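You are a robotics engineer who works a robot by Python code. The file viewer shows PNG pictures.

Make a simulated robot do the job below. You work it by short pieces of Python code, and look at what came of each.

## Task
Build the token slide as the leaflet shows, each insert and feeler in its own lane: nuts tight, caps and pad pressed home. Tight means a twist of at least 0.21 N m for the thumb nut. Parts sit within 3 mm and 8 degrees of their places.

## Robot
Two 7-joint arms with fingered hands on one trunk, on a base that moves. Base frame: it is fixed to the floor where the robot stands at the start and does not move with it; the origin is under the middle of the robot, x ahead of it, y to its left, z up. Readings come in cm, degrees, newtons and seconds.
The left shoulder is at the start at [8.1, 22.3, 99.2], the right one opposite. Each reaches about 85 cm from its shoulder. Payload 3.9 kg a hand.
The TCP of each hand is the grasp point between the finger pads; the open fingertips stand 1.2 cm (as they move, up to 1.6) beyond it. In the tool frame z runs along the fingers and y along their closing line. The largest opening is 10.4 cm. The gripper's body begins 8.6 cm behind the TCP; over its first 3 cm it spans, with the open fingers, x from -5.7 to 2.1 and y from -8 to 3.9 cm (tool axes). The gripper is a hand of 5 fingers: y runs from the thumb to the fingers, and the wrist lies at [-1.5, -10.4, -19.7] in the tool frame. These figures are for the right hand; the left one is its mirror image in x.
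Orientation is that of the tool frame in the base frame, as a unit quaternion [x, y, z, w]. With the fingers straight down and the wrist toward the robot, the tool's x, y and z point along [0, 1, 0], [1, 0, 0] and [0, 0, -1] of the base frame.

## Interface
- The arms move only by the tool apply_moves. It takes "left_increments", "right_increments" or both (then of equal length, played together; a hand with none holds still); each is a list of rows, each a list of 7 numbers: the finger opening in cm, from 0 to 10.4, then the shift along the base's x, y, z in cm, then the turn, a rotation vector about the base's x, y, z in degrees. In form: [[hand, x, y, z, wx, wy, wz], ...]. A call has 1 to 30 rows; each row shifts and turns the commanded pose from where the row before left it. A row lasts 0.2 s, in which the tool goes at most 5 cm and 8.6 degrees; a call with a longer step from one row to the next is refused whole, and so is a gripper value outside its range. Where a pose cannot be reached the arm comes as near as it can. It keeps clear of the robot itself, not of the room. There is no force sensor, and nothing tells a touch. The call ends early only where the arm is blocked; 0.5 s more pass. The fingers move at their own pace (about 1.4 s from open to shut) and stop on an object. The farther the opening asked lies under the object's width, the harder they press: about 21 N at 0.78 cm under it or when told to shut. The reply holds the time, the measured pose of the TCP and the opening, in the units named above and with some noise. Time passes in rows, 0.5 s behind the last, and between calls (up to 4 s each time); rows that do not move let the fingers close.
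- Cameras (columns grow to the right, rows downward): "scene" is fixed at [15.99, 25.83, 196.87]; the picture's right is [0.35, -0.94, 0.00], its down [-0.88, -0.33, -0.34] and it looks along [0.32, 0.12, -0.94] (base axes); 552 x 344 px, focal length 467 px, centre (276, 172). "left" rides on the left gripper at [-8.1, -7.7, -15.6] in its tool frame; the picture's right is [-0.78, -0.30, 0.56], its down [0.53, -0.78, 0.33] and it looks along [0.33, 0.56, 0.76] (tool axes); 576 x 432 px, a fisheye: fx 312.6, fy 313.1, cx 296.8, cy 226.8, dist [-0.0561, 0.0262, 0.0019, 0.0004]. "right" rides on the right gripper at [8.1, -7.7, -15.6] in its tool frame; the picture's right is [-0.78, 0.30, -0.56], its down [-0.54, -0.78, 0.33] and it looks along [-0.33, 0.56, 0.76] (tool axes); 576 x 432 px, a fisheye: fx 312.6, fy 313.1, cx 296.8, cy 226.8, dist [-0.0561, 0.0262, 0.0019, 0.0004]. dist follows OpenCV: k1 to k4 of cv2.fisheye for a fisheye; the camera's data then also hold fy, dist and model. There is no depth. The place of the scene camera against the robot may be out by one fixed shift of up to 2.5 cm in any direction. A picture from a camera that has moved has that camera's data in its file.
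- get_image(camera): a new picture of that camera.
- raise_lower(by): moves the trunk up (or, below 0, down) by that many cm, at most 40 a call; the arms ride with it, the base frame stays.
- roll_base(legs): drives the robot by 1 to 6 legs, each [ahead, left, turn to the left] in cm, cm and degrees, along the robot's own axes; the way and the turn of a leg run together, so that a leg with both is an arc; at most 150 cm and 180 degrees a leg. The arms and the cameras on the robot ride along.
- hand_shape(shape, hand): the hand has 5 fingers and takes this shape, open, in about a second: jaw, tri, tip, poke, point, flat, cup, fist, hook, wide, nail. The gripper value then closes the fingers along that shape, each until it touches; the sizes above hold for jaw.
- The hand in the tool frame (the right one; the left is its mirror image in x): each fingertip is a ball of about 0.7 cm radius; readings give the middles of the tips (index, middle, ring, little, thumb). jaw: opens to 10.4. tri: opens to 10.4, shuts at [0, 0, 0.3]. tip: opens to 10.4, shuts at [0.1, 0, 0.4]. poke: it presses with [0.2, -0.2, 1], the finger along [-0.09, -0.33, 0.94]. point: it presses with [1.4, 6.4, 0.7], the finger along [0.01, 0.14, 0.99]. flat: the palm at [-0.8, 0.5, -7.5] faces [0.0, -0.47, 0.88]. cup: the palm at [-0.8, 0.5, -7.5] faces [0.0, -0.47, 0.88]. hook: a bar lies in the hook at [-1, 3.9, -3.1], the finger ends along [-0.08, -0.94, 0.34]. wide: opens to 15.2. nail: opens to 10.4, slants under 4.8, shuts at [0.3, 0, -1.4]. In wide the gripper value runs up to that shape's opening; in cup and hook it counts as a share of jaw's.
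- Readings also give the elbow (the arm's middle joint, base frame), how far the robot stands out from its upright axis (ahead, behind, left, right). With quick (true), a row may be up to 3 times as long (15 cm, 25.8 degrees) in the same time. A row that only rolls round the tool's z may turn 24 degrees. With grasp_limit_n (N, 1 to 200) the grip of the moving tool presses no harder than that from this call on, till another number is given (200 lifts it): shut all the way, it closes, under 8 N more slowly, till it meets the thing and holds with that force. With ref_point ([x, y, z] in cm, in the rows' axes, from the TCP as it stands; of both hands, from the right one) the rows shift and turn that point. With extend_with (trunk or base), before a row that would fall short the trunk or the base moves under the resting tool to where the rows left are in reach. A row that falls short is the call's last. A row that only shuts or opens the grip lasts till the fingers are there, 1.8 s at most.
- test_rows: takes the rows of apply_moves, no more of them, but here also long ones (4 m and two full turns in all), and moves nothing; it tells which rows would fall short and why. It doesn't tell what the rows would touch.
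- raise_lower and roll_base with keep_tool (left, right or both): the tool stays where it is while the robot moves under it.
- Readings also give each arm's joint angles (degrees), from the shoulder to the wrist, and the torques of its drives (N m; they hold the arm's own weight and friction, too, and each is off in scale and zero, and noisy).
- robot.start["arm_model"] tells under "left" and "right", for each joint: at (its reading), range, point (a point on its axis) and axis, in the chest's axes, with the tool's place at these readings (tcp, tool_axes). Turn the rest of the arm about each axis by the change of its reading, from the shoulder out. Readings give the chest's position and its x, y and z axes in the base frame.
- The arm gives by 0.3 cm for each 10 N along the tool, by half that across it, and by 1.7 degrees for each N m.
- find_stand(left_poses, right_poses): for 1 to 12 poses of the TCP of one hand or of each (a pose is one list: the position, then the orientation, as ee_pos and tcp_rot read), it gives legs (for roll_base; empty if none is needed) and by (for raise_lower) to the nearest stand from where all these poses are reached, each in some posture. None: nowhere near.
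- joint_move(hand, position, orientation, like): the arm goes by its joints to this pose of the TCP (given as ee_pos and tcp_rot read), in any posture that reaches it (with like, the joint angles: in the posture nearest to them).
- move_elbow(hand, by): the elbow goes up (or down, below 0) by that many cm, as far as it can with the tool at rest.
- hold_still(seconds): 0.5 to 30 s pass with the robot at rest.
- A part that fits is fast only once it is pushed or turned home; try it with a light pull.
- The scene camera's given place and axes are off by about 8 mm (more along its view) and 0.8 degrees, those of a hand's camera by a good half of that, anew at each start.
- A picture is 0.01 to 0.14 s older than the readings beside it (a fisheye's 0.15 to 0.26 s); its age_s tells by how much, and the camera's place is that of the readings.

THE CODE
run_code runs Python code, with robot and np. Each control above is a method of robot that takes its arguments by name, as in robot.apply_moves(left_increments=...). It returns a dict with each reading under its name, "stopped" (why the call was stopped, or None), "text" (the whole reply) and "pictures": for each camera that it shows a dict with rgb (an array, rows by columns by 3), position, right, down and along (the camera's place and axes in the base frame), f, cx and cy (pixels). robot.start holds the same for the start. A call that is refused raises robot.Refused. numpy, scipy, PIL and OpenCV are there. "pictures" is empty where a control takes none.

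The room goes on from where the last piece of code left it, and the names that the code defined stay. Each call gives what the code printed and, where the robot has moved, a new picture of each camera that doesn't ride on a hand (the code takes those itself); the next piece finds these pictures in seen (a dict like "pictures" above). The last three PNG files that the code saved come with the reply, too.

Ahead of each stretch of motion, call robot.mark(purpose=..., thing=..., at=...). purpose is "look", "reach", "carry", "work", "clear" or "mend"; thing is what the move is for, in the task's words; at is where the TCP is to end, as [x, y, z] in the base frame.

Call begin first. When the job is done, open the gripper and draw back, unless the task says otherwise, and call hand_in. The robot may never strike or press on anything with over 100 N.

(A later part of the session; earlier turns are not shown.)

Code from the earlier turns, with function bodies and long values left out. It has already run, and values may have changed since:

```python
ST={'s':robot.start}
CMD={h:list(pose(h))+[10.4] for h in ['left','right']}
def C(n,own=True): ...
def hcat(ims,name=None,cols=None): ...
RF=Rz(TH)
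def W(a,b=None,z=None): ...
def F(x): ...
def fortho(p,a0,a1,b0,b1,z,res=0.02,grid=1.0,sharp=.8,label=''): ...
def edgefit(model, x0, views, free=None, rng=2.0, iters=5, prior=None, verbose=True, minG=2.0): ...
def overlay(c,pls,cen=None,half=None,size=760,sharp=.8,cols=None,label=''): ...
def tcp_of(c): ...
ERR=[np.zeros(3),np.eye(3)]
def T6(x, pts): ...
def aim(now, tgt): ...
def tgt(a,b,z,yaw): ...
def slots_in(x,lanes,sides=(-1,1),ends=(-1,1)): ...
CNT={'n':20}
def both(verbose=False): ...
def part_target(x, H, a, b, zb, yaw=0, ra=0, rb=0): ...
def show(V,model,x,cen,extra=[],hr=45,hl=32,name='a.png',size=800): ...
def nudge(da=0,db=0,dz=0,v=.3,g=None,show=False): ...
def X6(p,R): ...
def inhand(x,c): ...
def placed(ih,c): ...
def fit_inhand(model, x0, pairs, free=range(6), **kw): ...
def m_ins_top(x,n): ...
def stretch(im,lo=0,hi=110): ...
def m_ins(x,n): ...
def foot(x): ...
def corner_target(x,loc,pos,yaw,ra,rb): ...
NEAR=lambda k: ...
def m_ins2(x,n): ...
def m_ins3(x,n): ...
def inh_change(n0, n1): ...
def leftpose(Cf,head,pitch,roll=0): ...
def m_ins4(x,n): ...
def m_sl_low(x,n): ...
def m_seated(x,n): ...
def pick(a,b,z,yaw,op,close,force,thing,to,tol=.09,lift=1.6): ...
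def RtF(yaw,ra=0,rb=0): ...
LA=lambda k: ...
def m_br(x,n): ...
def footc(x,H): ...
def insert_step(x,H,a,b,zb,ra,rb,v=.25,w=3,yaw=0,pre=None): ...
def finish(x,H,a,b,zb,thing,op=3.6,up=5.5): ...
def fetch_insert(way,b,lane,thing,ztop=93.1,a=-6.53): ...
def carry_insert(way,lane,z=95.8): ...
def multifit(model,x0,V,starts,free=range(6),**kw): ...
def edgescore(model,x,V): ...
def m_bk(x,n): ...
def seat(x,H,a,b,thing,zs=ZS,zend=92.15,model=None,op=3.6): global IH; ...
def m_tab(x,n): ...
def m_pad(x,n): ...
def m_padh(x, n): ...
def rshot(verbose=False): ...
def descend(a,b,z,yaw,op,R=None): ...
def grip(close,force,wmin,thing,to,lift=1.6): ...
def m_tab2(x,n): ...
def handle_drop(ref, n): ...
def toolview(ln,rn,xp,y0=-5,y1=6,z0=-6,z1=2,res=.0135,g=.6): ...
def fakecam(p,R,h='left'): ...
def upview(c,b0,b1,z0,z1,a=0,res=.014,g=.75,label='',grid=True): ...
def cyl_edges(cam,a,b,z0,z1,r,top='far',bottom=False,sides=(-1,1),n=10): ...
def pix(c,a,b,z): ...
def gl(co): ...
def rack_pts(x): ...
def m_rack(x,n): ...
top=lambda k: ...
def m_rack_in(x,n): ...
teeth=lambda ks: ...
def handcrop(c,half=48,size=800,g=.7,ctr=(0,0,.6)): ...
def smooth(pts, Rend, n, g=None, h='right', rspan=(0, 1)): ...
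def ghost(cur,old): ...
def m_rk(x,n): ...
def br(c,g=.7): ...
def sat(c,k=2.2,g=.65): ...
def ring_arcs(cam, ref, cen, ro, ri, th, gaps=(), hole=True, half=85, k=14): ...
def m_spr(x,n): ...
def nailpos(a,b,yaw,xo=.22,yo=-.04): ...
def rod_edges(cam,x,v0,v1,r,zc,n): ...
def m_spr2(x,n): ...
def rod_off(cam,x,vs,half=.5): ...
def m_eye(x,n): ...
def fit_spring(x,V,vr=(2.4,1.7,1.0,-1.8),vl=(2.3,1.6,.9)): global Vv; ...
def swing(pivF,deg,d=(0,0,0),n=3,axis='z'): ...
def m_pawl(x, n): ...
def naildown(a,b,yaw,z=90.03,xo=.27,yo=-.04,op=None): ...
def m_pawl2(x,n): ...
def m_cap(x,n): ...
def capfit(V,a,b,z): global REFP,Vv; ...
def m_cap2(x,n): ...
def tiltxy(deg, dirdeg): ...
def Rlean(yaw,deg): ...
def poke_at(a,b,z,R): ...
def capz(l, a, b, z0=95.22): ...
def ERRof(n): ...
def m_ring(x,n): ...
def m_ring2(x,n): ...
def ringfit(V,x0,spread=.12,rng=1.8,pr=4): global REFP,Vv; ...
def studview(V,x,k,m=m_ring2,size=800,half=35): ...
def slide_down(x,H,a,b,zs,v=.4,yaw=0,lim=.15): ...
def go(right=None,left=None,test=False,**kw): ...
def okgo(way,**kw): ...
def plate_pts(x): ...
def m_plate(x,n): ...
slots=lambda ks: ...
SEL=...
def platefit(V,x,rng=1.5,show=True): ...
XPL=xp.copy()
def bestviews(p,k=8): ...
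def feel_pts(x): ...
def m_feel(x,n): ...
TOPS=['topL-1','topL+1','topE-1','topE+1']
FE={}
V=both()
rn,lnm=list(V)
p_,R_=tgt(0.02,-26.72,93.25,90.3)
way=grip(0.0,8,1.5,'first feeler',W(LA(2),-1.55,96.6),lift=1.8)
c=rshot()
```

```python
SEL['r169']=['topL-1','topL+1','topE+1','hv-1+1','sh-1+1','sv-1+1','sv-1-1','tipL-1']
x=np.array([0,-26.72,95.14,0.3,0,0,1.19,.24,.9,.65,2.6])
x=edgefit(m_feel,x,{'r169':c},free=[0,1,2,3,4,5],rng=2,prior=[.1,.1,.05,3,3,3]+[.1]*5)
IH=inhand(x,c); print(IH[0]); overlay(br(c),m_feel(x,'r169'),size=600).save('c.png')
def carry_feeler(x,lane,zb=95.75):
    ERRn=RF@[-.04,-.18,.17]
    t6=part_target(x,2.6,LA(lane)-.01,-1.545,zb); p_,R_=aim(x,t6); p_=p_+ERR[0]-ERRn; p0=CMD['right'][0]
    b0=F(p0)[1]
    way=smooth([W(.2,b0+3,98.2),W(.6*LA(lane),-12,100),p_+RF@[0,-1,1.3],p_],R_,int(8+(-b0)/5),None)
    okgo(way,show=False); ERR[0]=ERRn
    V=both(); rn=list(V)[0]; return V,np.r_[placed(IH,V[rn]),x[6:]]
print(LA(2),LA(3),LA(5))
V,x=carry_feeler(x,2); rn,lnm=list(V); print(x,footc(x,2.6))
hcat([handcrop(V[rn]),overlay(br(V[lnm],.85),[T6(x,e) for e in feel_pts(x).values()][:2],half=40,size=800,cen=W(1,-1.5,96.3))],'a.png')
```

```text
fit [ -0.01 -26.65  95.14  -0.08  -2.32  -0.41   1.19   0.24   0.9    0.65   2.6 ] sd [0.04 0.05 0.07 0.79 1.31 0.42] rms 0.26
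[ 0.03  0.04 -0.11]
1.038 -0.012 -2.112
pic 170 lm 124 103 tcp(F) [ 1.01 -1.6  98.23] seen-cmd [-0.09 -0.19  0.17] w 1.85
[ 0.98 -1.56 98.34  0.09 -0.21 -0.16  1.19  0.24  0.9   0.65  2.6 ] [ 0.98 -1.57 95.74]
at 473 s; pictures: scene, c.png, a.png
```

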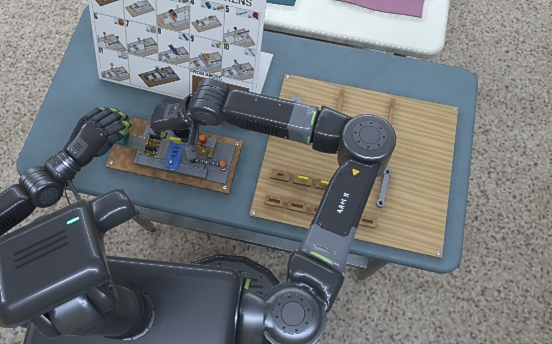

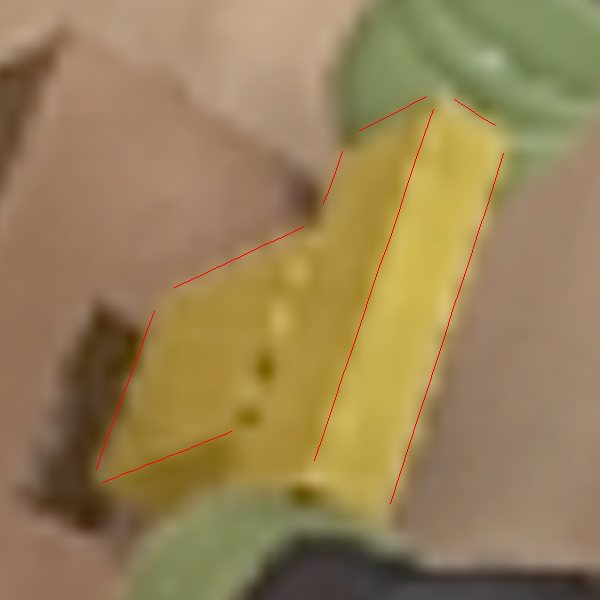

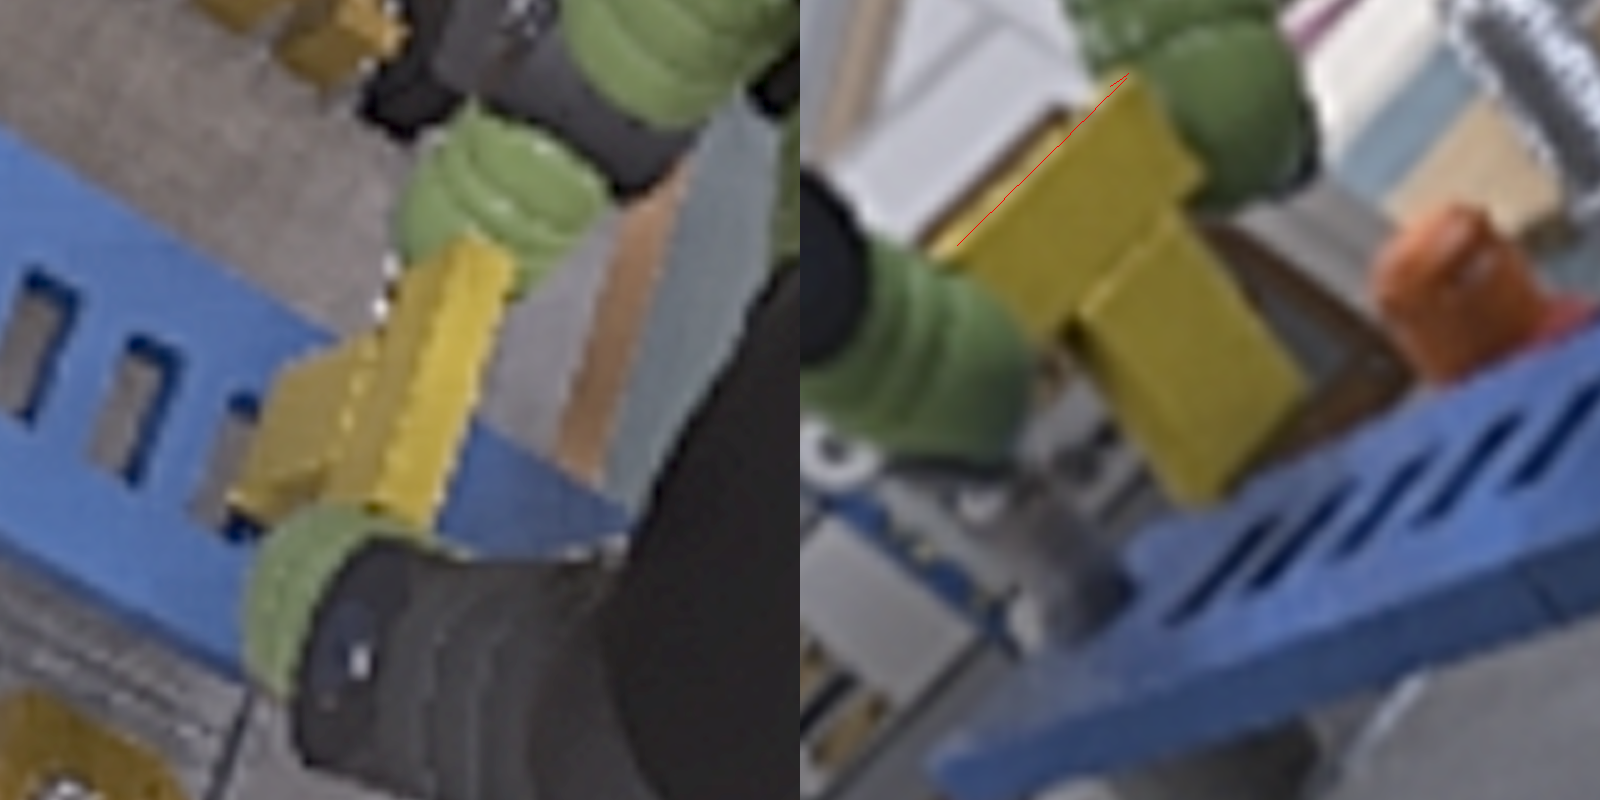

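```python
FR=['topL-1','topL+1','topE+1','hv-1+1','sh-1+1','sv-1+1','sv-1-1','tipL-1']
FL=['topL-1','hv-1-1','sh-1-1','sh-1+1','sv-1-1','sv-1+1','sv+1+1','tipL-1','tipE+1']
SEL[rn],SEL[lnm]=FR,FL
xa=edgefit(m_feel,x,V,free=range(11),rng=2,prior=[.5,.5,.5,10,10,10]+[.1]*5)
print(footc(xa,xa[10]))
ims=[overlay(br(V[n],.85),m_feel(xa,n),size=700,half=32,label=n) for n in V]
xq=XPL.copy()
SEL[rn]=['hole-1','end-1',('side+1',slice(0,17)),('side-1',slice(0,16))]+slots([4,5])+['s3-1','e3+1']
SEL[lnm]=['endB-1','end-1','sideB+1','side+1','v-1-1']+['s%d%+d'%(k,s) for k in range(1,6) for s in (-1,1)]
xq=edgefit(m_plate,xq,V,free=[0,1,2,3,4,5,10,11],rng=1.3,prior=[.5,.5,.5,10,10,10]+[1]*6)
ims+=[overlay(br(V[n],.85),m_plate(xq,n),size=700,half=45,cen=W(-1,-1.5,95),label=n) for n in V]
hcat(ims,'a.png',2)
```

```text
fit [ 0.93 -1.57 98.45  0.14 -0.56 -1.8   1.09  0.24  1.    0.63  2.71] sd [0.01 0.02 0.01 0.59 0.56 0.41 0.03 0.01 0.02 0.01 0.03] rms 0.33
[ 1.01 -1.6  95.74]
fit [-0.01 -1.49 95.02  0.92 -0.48 -0.28  5.08  1.59  0.47  0.48  0.65  0.28] sd [0.01 0.01 0.01 0.21 0.3  0.09 0.01 0.01] rms 0.30
at 473 s; pictures: a.png
```

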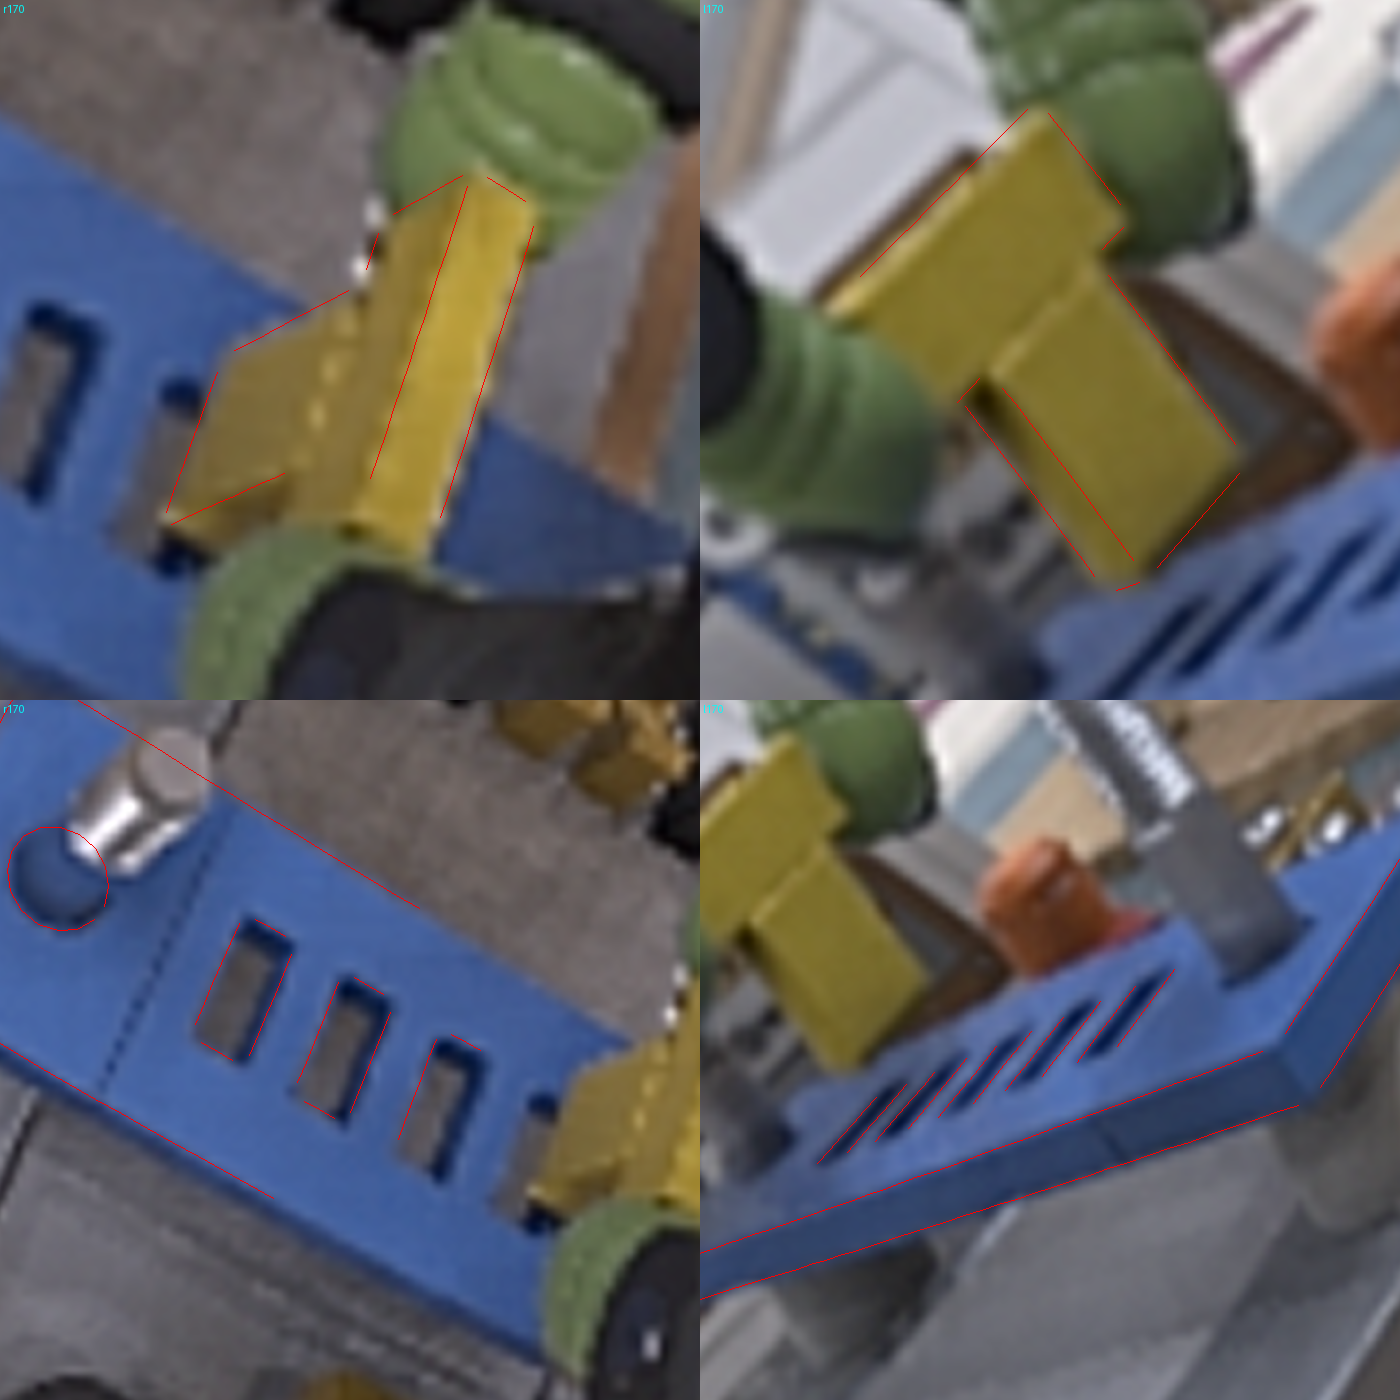

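```python
FL=['topL+1','hv-1-1','sh-1-1','sh-1+1','sv-1-1','sv-1+1','sv+1+1','tipE+1']
SEL[rn],SEL[lnm]=FR,FL
xb=x.copy(); xb[6:]=[1.19,.24,.9,.6,2.62]
xb=edgefit(m_feel,xb,V,free=[0,1,2,3,4,5,9,10],rng=1.5,prior=[.5,.5,.5,10,10,10]+[.1]*5)
print(footc(xb,xb[10]))
ims=[overlay(sat(V[n]) if False else br(V[n],.85),m_feel(xb,n),size=700,half=26,label=n) for n in V]
for nm in ['r166','r170']:
    SEL[nm]=slots([3,4,5]) if nm=='r166' else slots([4,5])+['s3-1','e3+1','e3-1','s3+1']
    q=edgefit(m_plate,XPL,{nm:C(nm)},free=[0,1,3,10,11],rng=1.3,prior=[.5,.5,.5,.5,10,10]+[1]*6)
ims+=[fortho(br(V[rn]),-3,2.5,-4.3,1.2,95.0,res=.008),fortho(br(V[lnm]),-3,2.5,-4.3,1.2,95.0,res=.008)]
hcat(ims,'a.png',2)
```

```text
fit [ 0.96 -1.59 98.38  0.47  0.22 -0.88  1.19  0.24  0.9   0.64  2.64] sd [0.01 0.02 0.01 0.59 0.6  0.38 0.01 0.02] rms 0.31
[ 1.   -1.58 95.74]
fit [-0.   -1.55 95.    0.24 -0.12 -0.1   5.08  1.59  0.47  0.48  0.66  0.29] sd [0.01 0.01 0.47 0.01 0.01] rms 0.18
fit [ 0.   -1.52 95.    0.36 -0.12 -0.1   5.08  1.59  0.47  0.48  0.65  0.28] sd [0.01 0.01 0.48 0.01 0.01] rms 0.16
at 473 s; pictures: a.png
```

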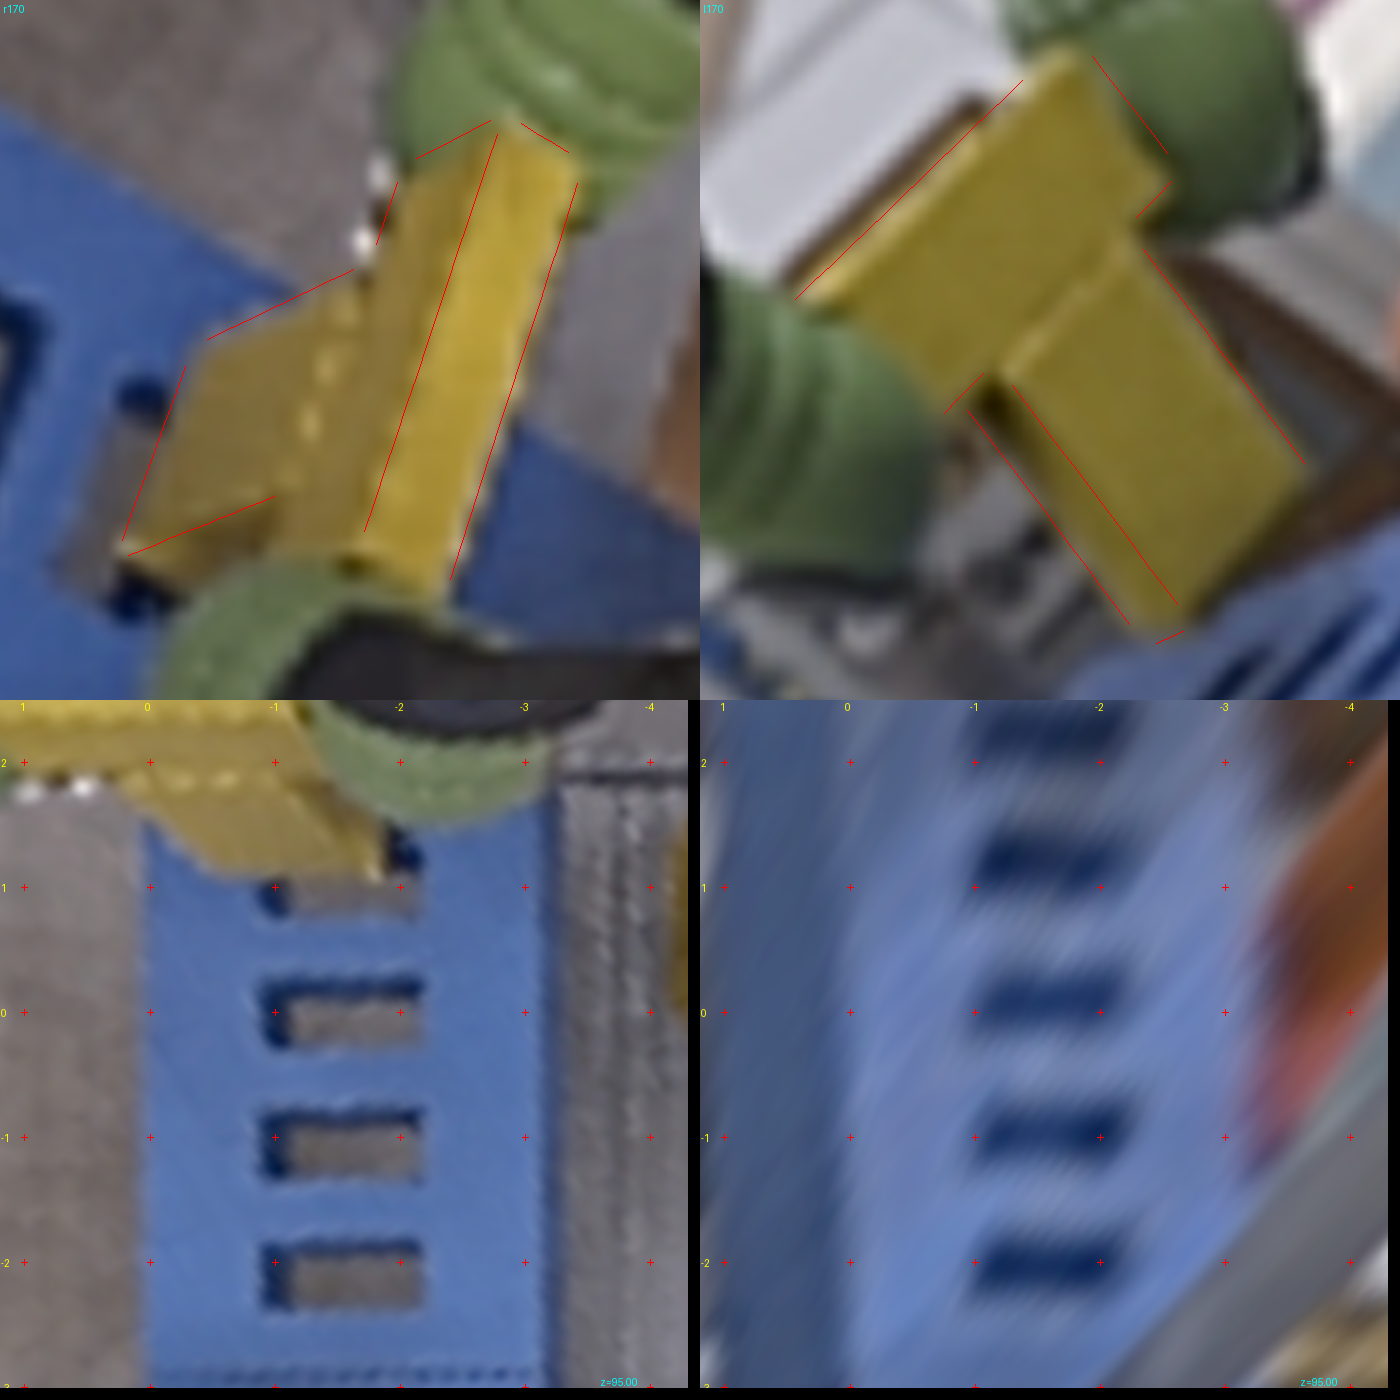

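```python
x=xb.copy(); HF=x[10]; IH=inhand(x,V[rn])
V,x=insert_step(x,HF,1.05,-1.525,95.15,0,0,v=.3,yaw=.3); rn,lnm=list(V)
def feelfit(V,x,show=True):
    rn,lnm=list(V); SEL[rn],SEL[lnm]=FR,FL
    xb=edgefit(m_feel,x,V,free=range(6),rng=1.3,prior=[.2,.2,.2,3,3,3]+[.1]*5); print('foot fit',footc(xb,xb[10]))
    a0=xb[0]
    if show: hcat([overlay(br(V[n],.85),m_feel(xb,n),size=700,half=26,label=n) for n in V]+[fortho(br(V[n]),a0-3,a0+1.5,-4.3,1.2,95.0,res=.008) for n in V],'a.png',2)
    return xb
xb=feelfit(V,x)
SEL[rn]=slots([4,5])+['s3-1','e3+1','e3-1','s3+1']
q=edgefit(m_plate,XPL,{rn:V[rn]},free=[0,1,3],rng=1.3,prior=[.5,.5,.5,.5,10,10]+[1]*6)
```

```text
pic 171 lm 120 106 tcp(F) [ 1.18 -1.59 97.71] seen-cmd [-0.01 -0.25  0.23] w 1.85
foot [ 1.12 -1.59 95.22] angles [ 0.41 -0.11  0.21]
fit [ 1.13 -1.56 97.87 -0.35 -0.81 -0.08  1.19  0.24  0.9   0.64  2.64] sd [0.01 0.02 0.01 0.56 0.64 0.35] rms 0.31
foot fit [ 1.14 -1.6  95.23]
fit [ 0.   -1.53 95.    0.32 -0.12 -0.1   5.08  1.59  0.47  0.48  0.66  0.29] sd [0.01 0.01 0.48] rms 0.19
at 474 s; pictures: scene, a.png
```

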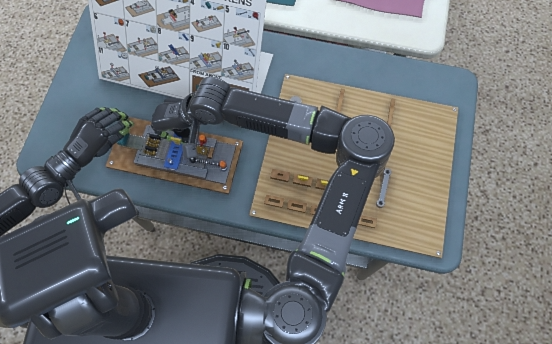

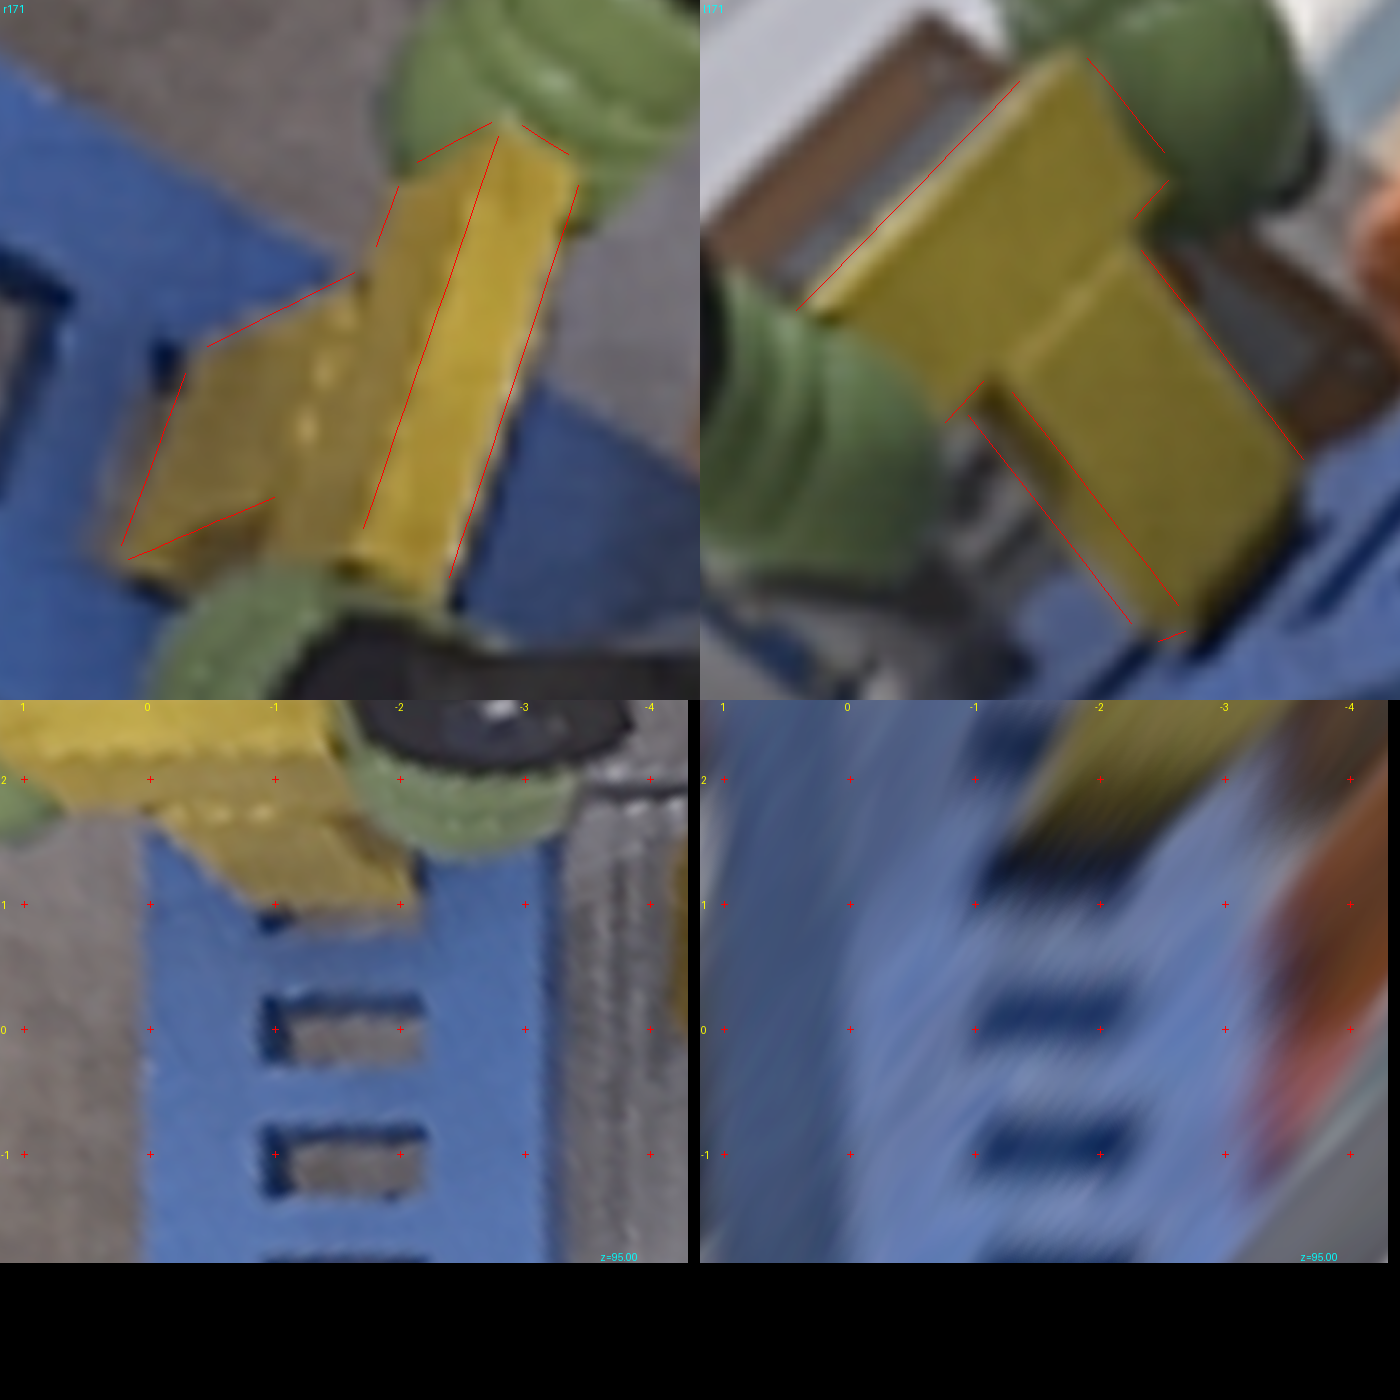

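```python
l0=(RF.T@ERR[0])[2]
V,x=insert_step(x,HF,1.04,-1.525,94.7,0,0,v=.17,yaw=.3,pre=.47)
xb=feelfit(V,x); print(ST['s']['right_fingertips'][0],ST['s']['right_fingertips'][4])
```

```text
pic 172 lm 137 105 tcp(F) [ 1.01 -1.52 97.12] seen-cmd [-0.08 -0.24  0.15] w 1.85
foot [ 0.96 -1.52 94.62] angles [ 0.42 -0.11  0.15]
fit [ 0.94 -1.49 97.28 -0.76 -1.26 -3.01  1.19  0.24  0.9   0.64  2.64] sd [0.01 0.02 0.01 0.59 0.64 0.41] rms 0.32
foot fit [ 1.08 -1.55 94.64]
[-0.04, 1.47, 0.36] [0.02, -1.93, 0.3]
at 475 s; pictures: scene, a.png
```

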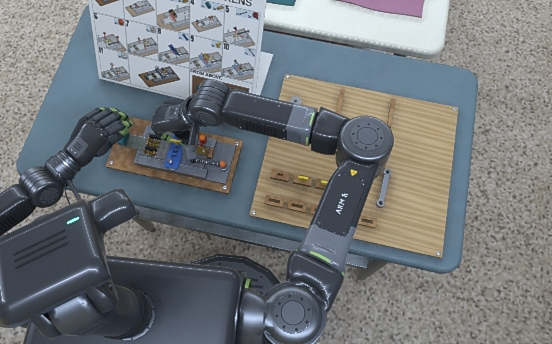

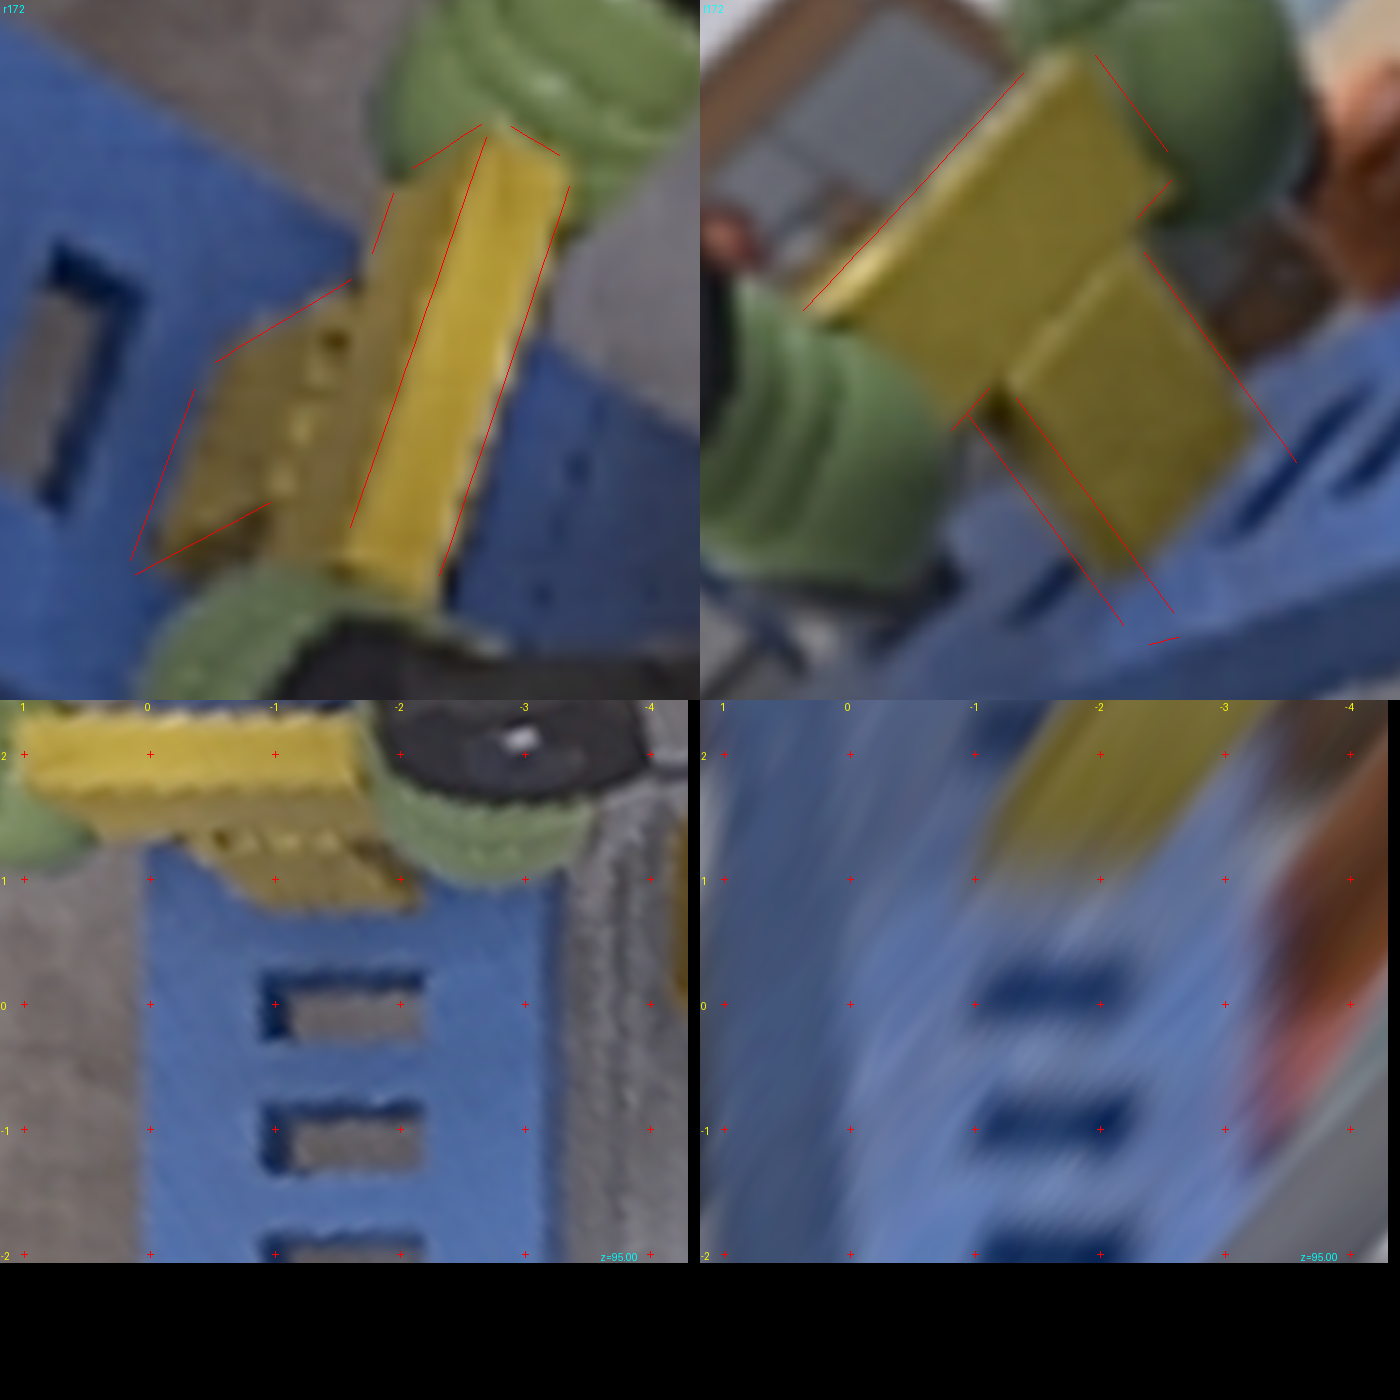

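```python
V,x=insert_step(x,HF,1.05,-1.53,93.85,0,0,v=.3,yaw=.3); rn,lnm=list(V)
hcat([handcrop(V[rn]),overlay(br(V[lnm],.85),[T6(x,e) for e in feel_pts(x).values()][:2],half=40,size=800,cen=W(1,-1.5,96.3))],'a.png')
```

```text
pic 173 lm 133 108 tcp(F) [ 1.16 -1.48 96.27] seen-cmd [-0.01 -0.18  0.08] w 1.85
foot [ 1.13 -1.46 93.78] angles [ 0.42  0.43 -0.18]
at 477 s; pictures: scene, a.png
```

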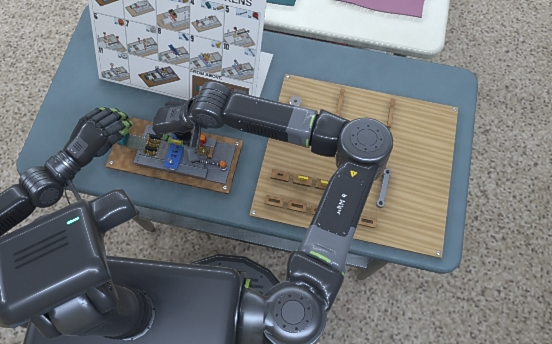

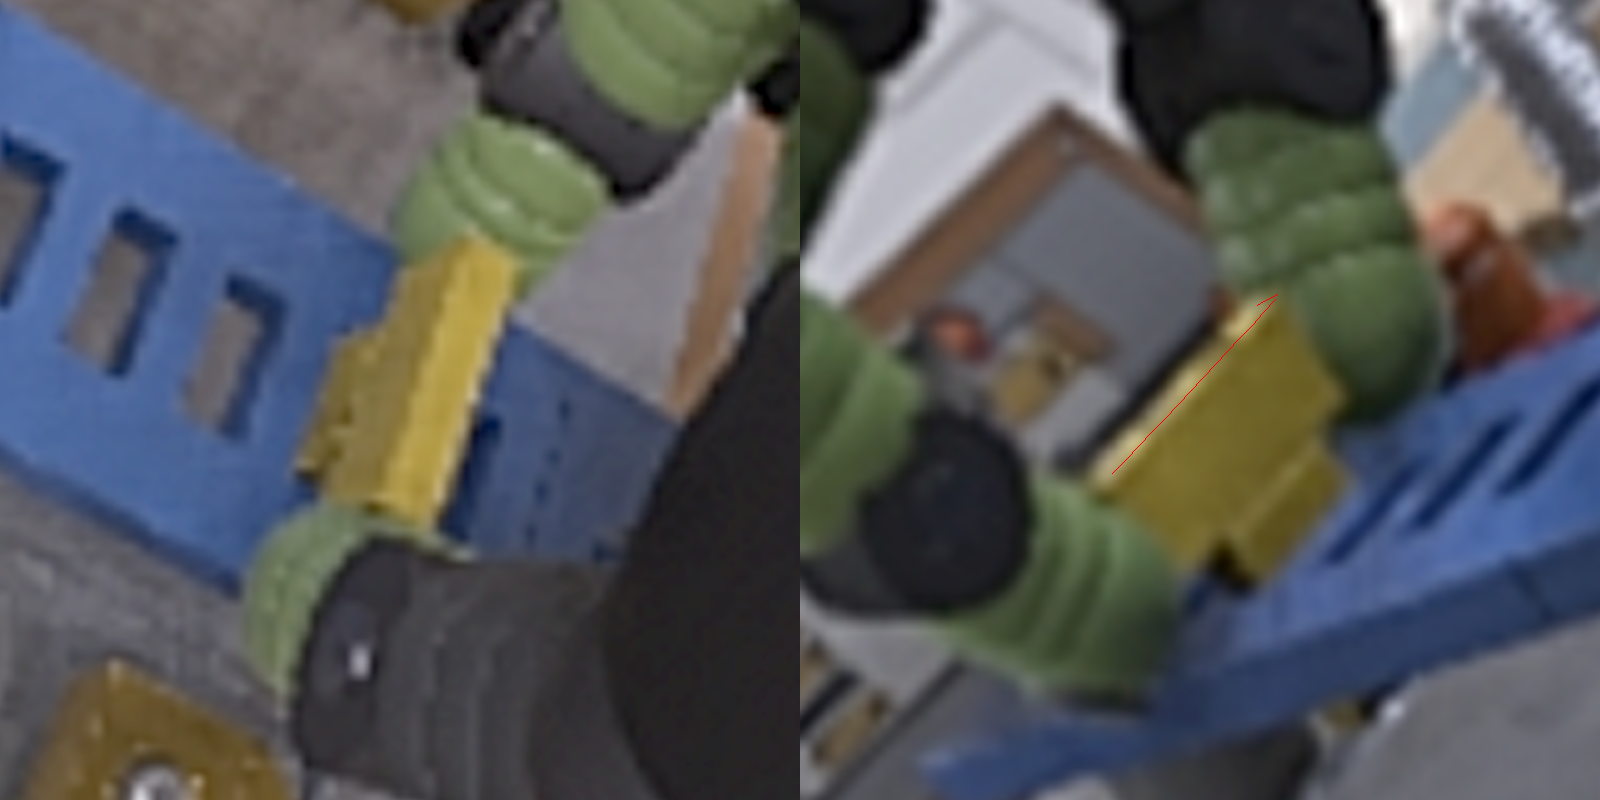

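```python
def next_feeler(prev,thing,b):
    p0=CMD['right'][0].copy()
    robot.mark(purpose='clear',thing=prev,at=list(p0+[0,0,3.5]))
    go(right=[(None,None,2.9),(None,None,3.4),(p0+[0,0,.6],None,3.4,.6),(p0+[0,0,2.0],None,3.4,1.4)],show=False)
    robot.mark(purpose='reach',thing=thing,at=list(W(0,b,93.25)))
    ERR[0]=RF@[-.09,-.15,.17]; ERR[1]=np.eye(3); p_,R_=tgt(-0.02,b+.05,93.25,90.3)
    okgo(smooth([W(.8,-5,99.8),W(.6,b+7,99.3),p_+[0,0,3.2],p_+[0,0,1.2]],R_,int(7+(-b)/5),3.4)+[(p_,R_,3.4,.5)],show=False)
    V=both(); rn,lnm=list(V); c=V[rn]; print(ST['s']['right_fingertips'][0],ST['s']['right_fingertips'][4])
    hcat([handcrop(c),overlay(br(V[lnm],.85),m_plate(XPL,'l166'),half=55,size=800,cen=W(0,-1.5,95.3))],'a.png'); return V
V=next_feeler('first feeler','second feeler',-32.23)
```

```text
pic 174 lm 257 194 tcp(F) [  0.05 -32.21  93.21] seen-cmd [-0.02 -0.18  0.13] w 3.3
[0.03, 2.48, 0.34] [-0.01, -2.56, 0.33]
at 484 s; pictures: scene, a.png
```

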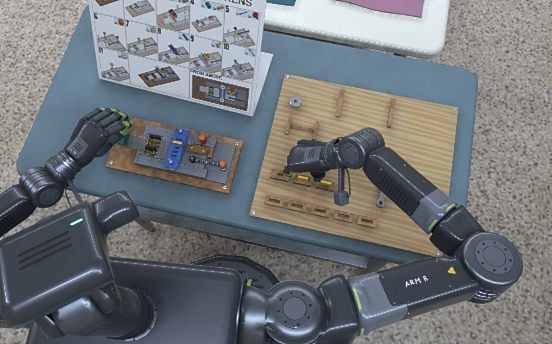

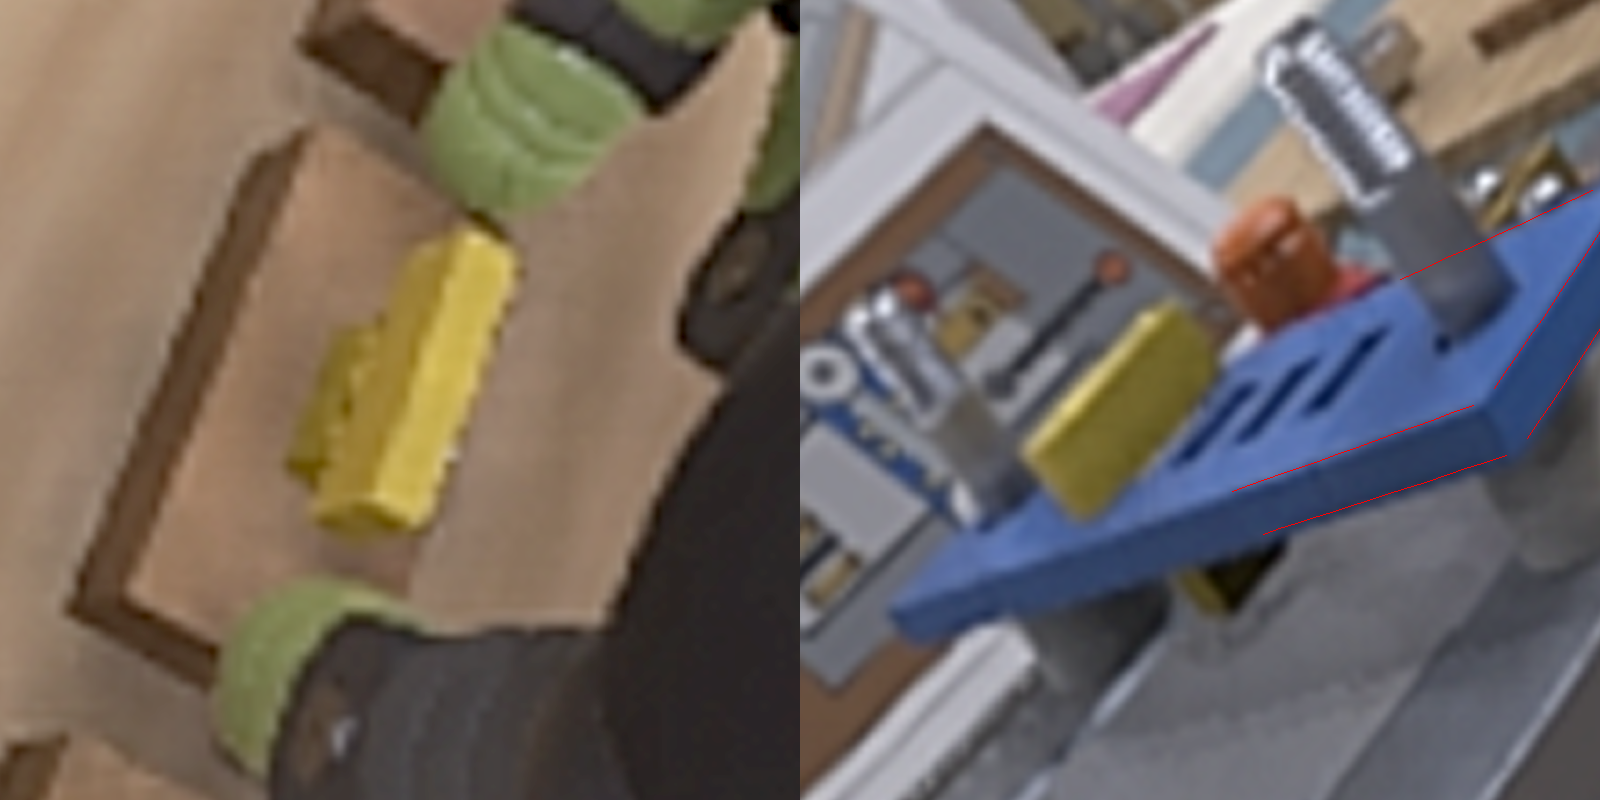

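```python
def take_feeler(thing,lane,b):
    global IH
    way=grip(0.0,8,1.5,thing,W(LA(lane),-1.55,96.3),lift=1.8)
    go(right=way,show=False); c=rshot(); n='r%d'%(CNT['n']-1); print(ST['s']['right_fingertips'][0],ST['s']['right_fingertips'][4])
    SEL[n]=FR; t=F(tcp_of(c)[0])
    x=np.array([-.02,b,t[2]+.16,0.3,0,0,1.19,.24,.9,.64,2.64])
    x=edgefit(m_feel,x,{n:c},free=[0,1,2,3,4,5],rng=2,prior=[.1,.1,.05,3,1,1]+[.1]*5)
    IH=inhand(x,c); print(IH[0]); overlay(br(c),m_feel(x,n),size=600).save('c.png'); print('score',edgescore(m_feel,x,{n:c}))
    return x
x=take_feeler('second feeler',3,-32.23)
assert ST['s']['right_grip_width']>1.5
V,x=carry_feeler(x,3,95.55); x=feelfit(V,x); rn,lnm=list(V)
```

```text
closed 1.73 [0.13, 1.74, 0.5] [0.02, -1.73, 0.32]
r175 lm 255 tcp [  0.03 -32.24  95.07] seen-cmd [-0.04 -0.21  0.19] w 1.8
[0.12, 1.59, 0.39] [0.02, -1.73, 0.32]
fit [ -0.02 -32.16  95.19   0.72  -1.17  -0.38   1.19   0.24   0.9    0.64   2.64] sd [0.05 0.06 0.09 0.75 1.19 0.44] rms 0.23
[ 0.05  0.08 -0.13]
score 0.5916157
pic 176 lm 133 117 tcp(F) [ 0.03 -1.6  97.97] seen-cmd [-0.04 -0.16  0.12] w 1.81
fit [-0.03 -1.55 98.15  0.26 -0.88 -0.33  1.19  0.24  0.9   0.64  2.64] sd [0.01 0.02 0.01 0.56 0.56 0.33] rms 0.33
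foot fit [-0.02 -1.59 95.51]
at 491 s; pictures: scene, c.png, a.png
```

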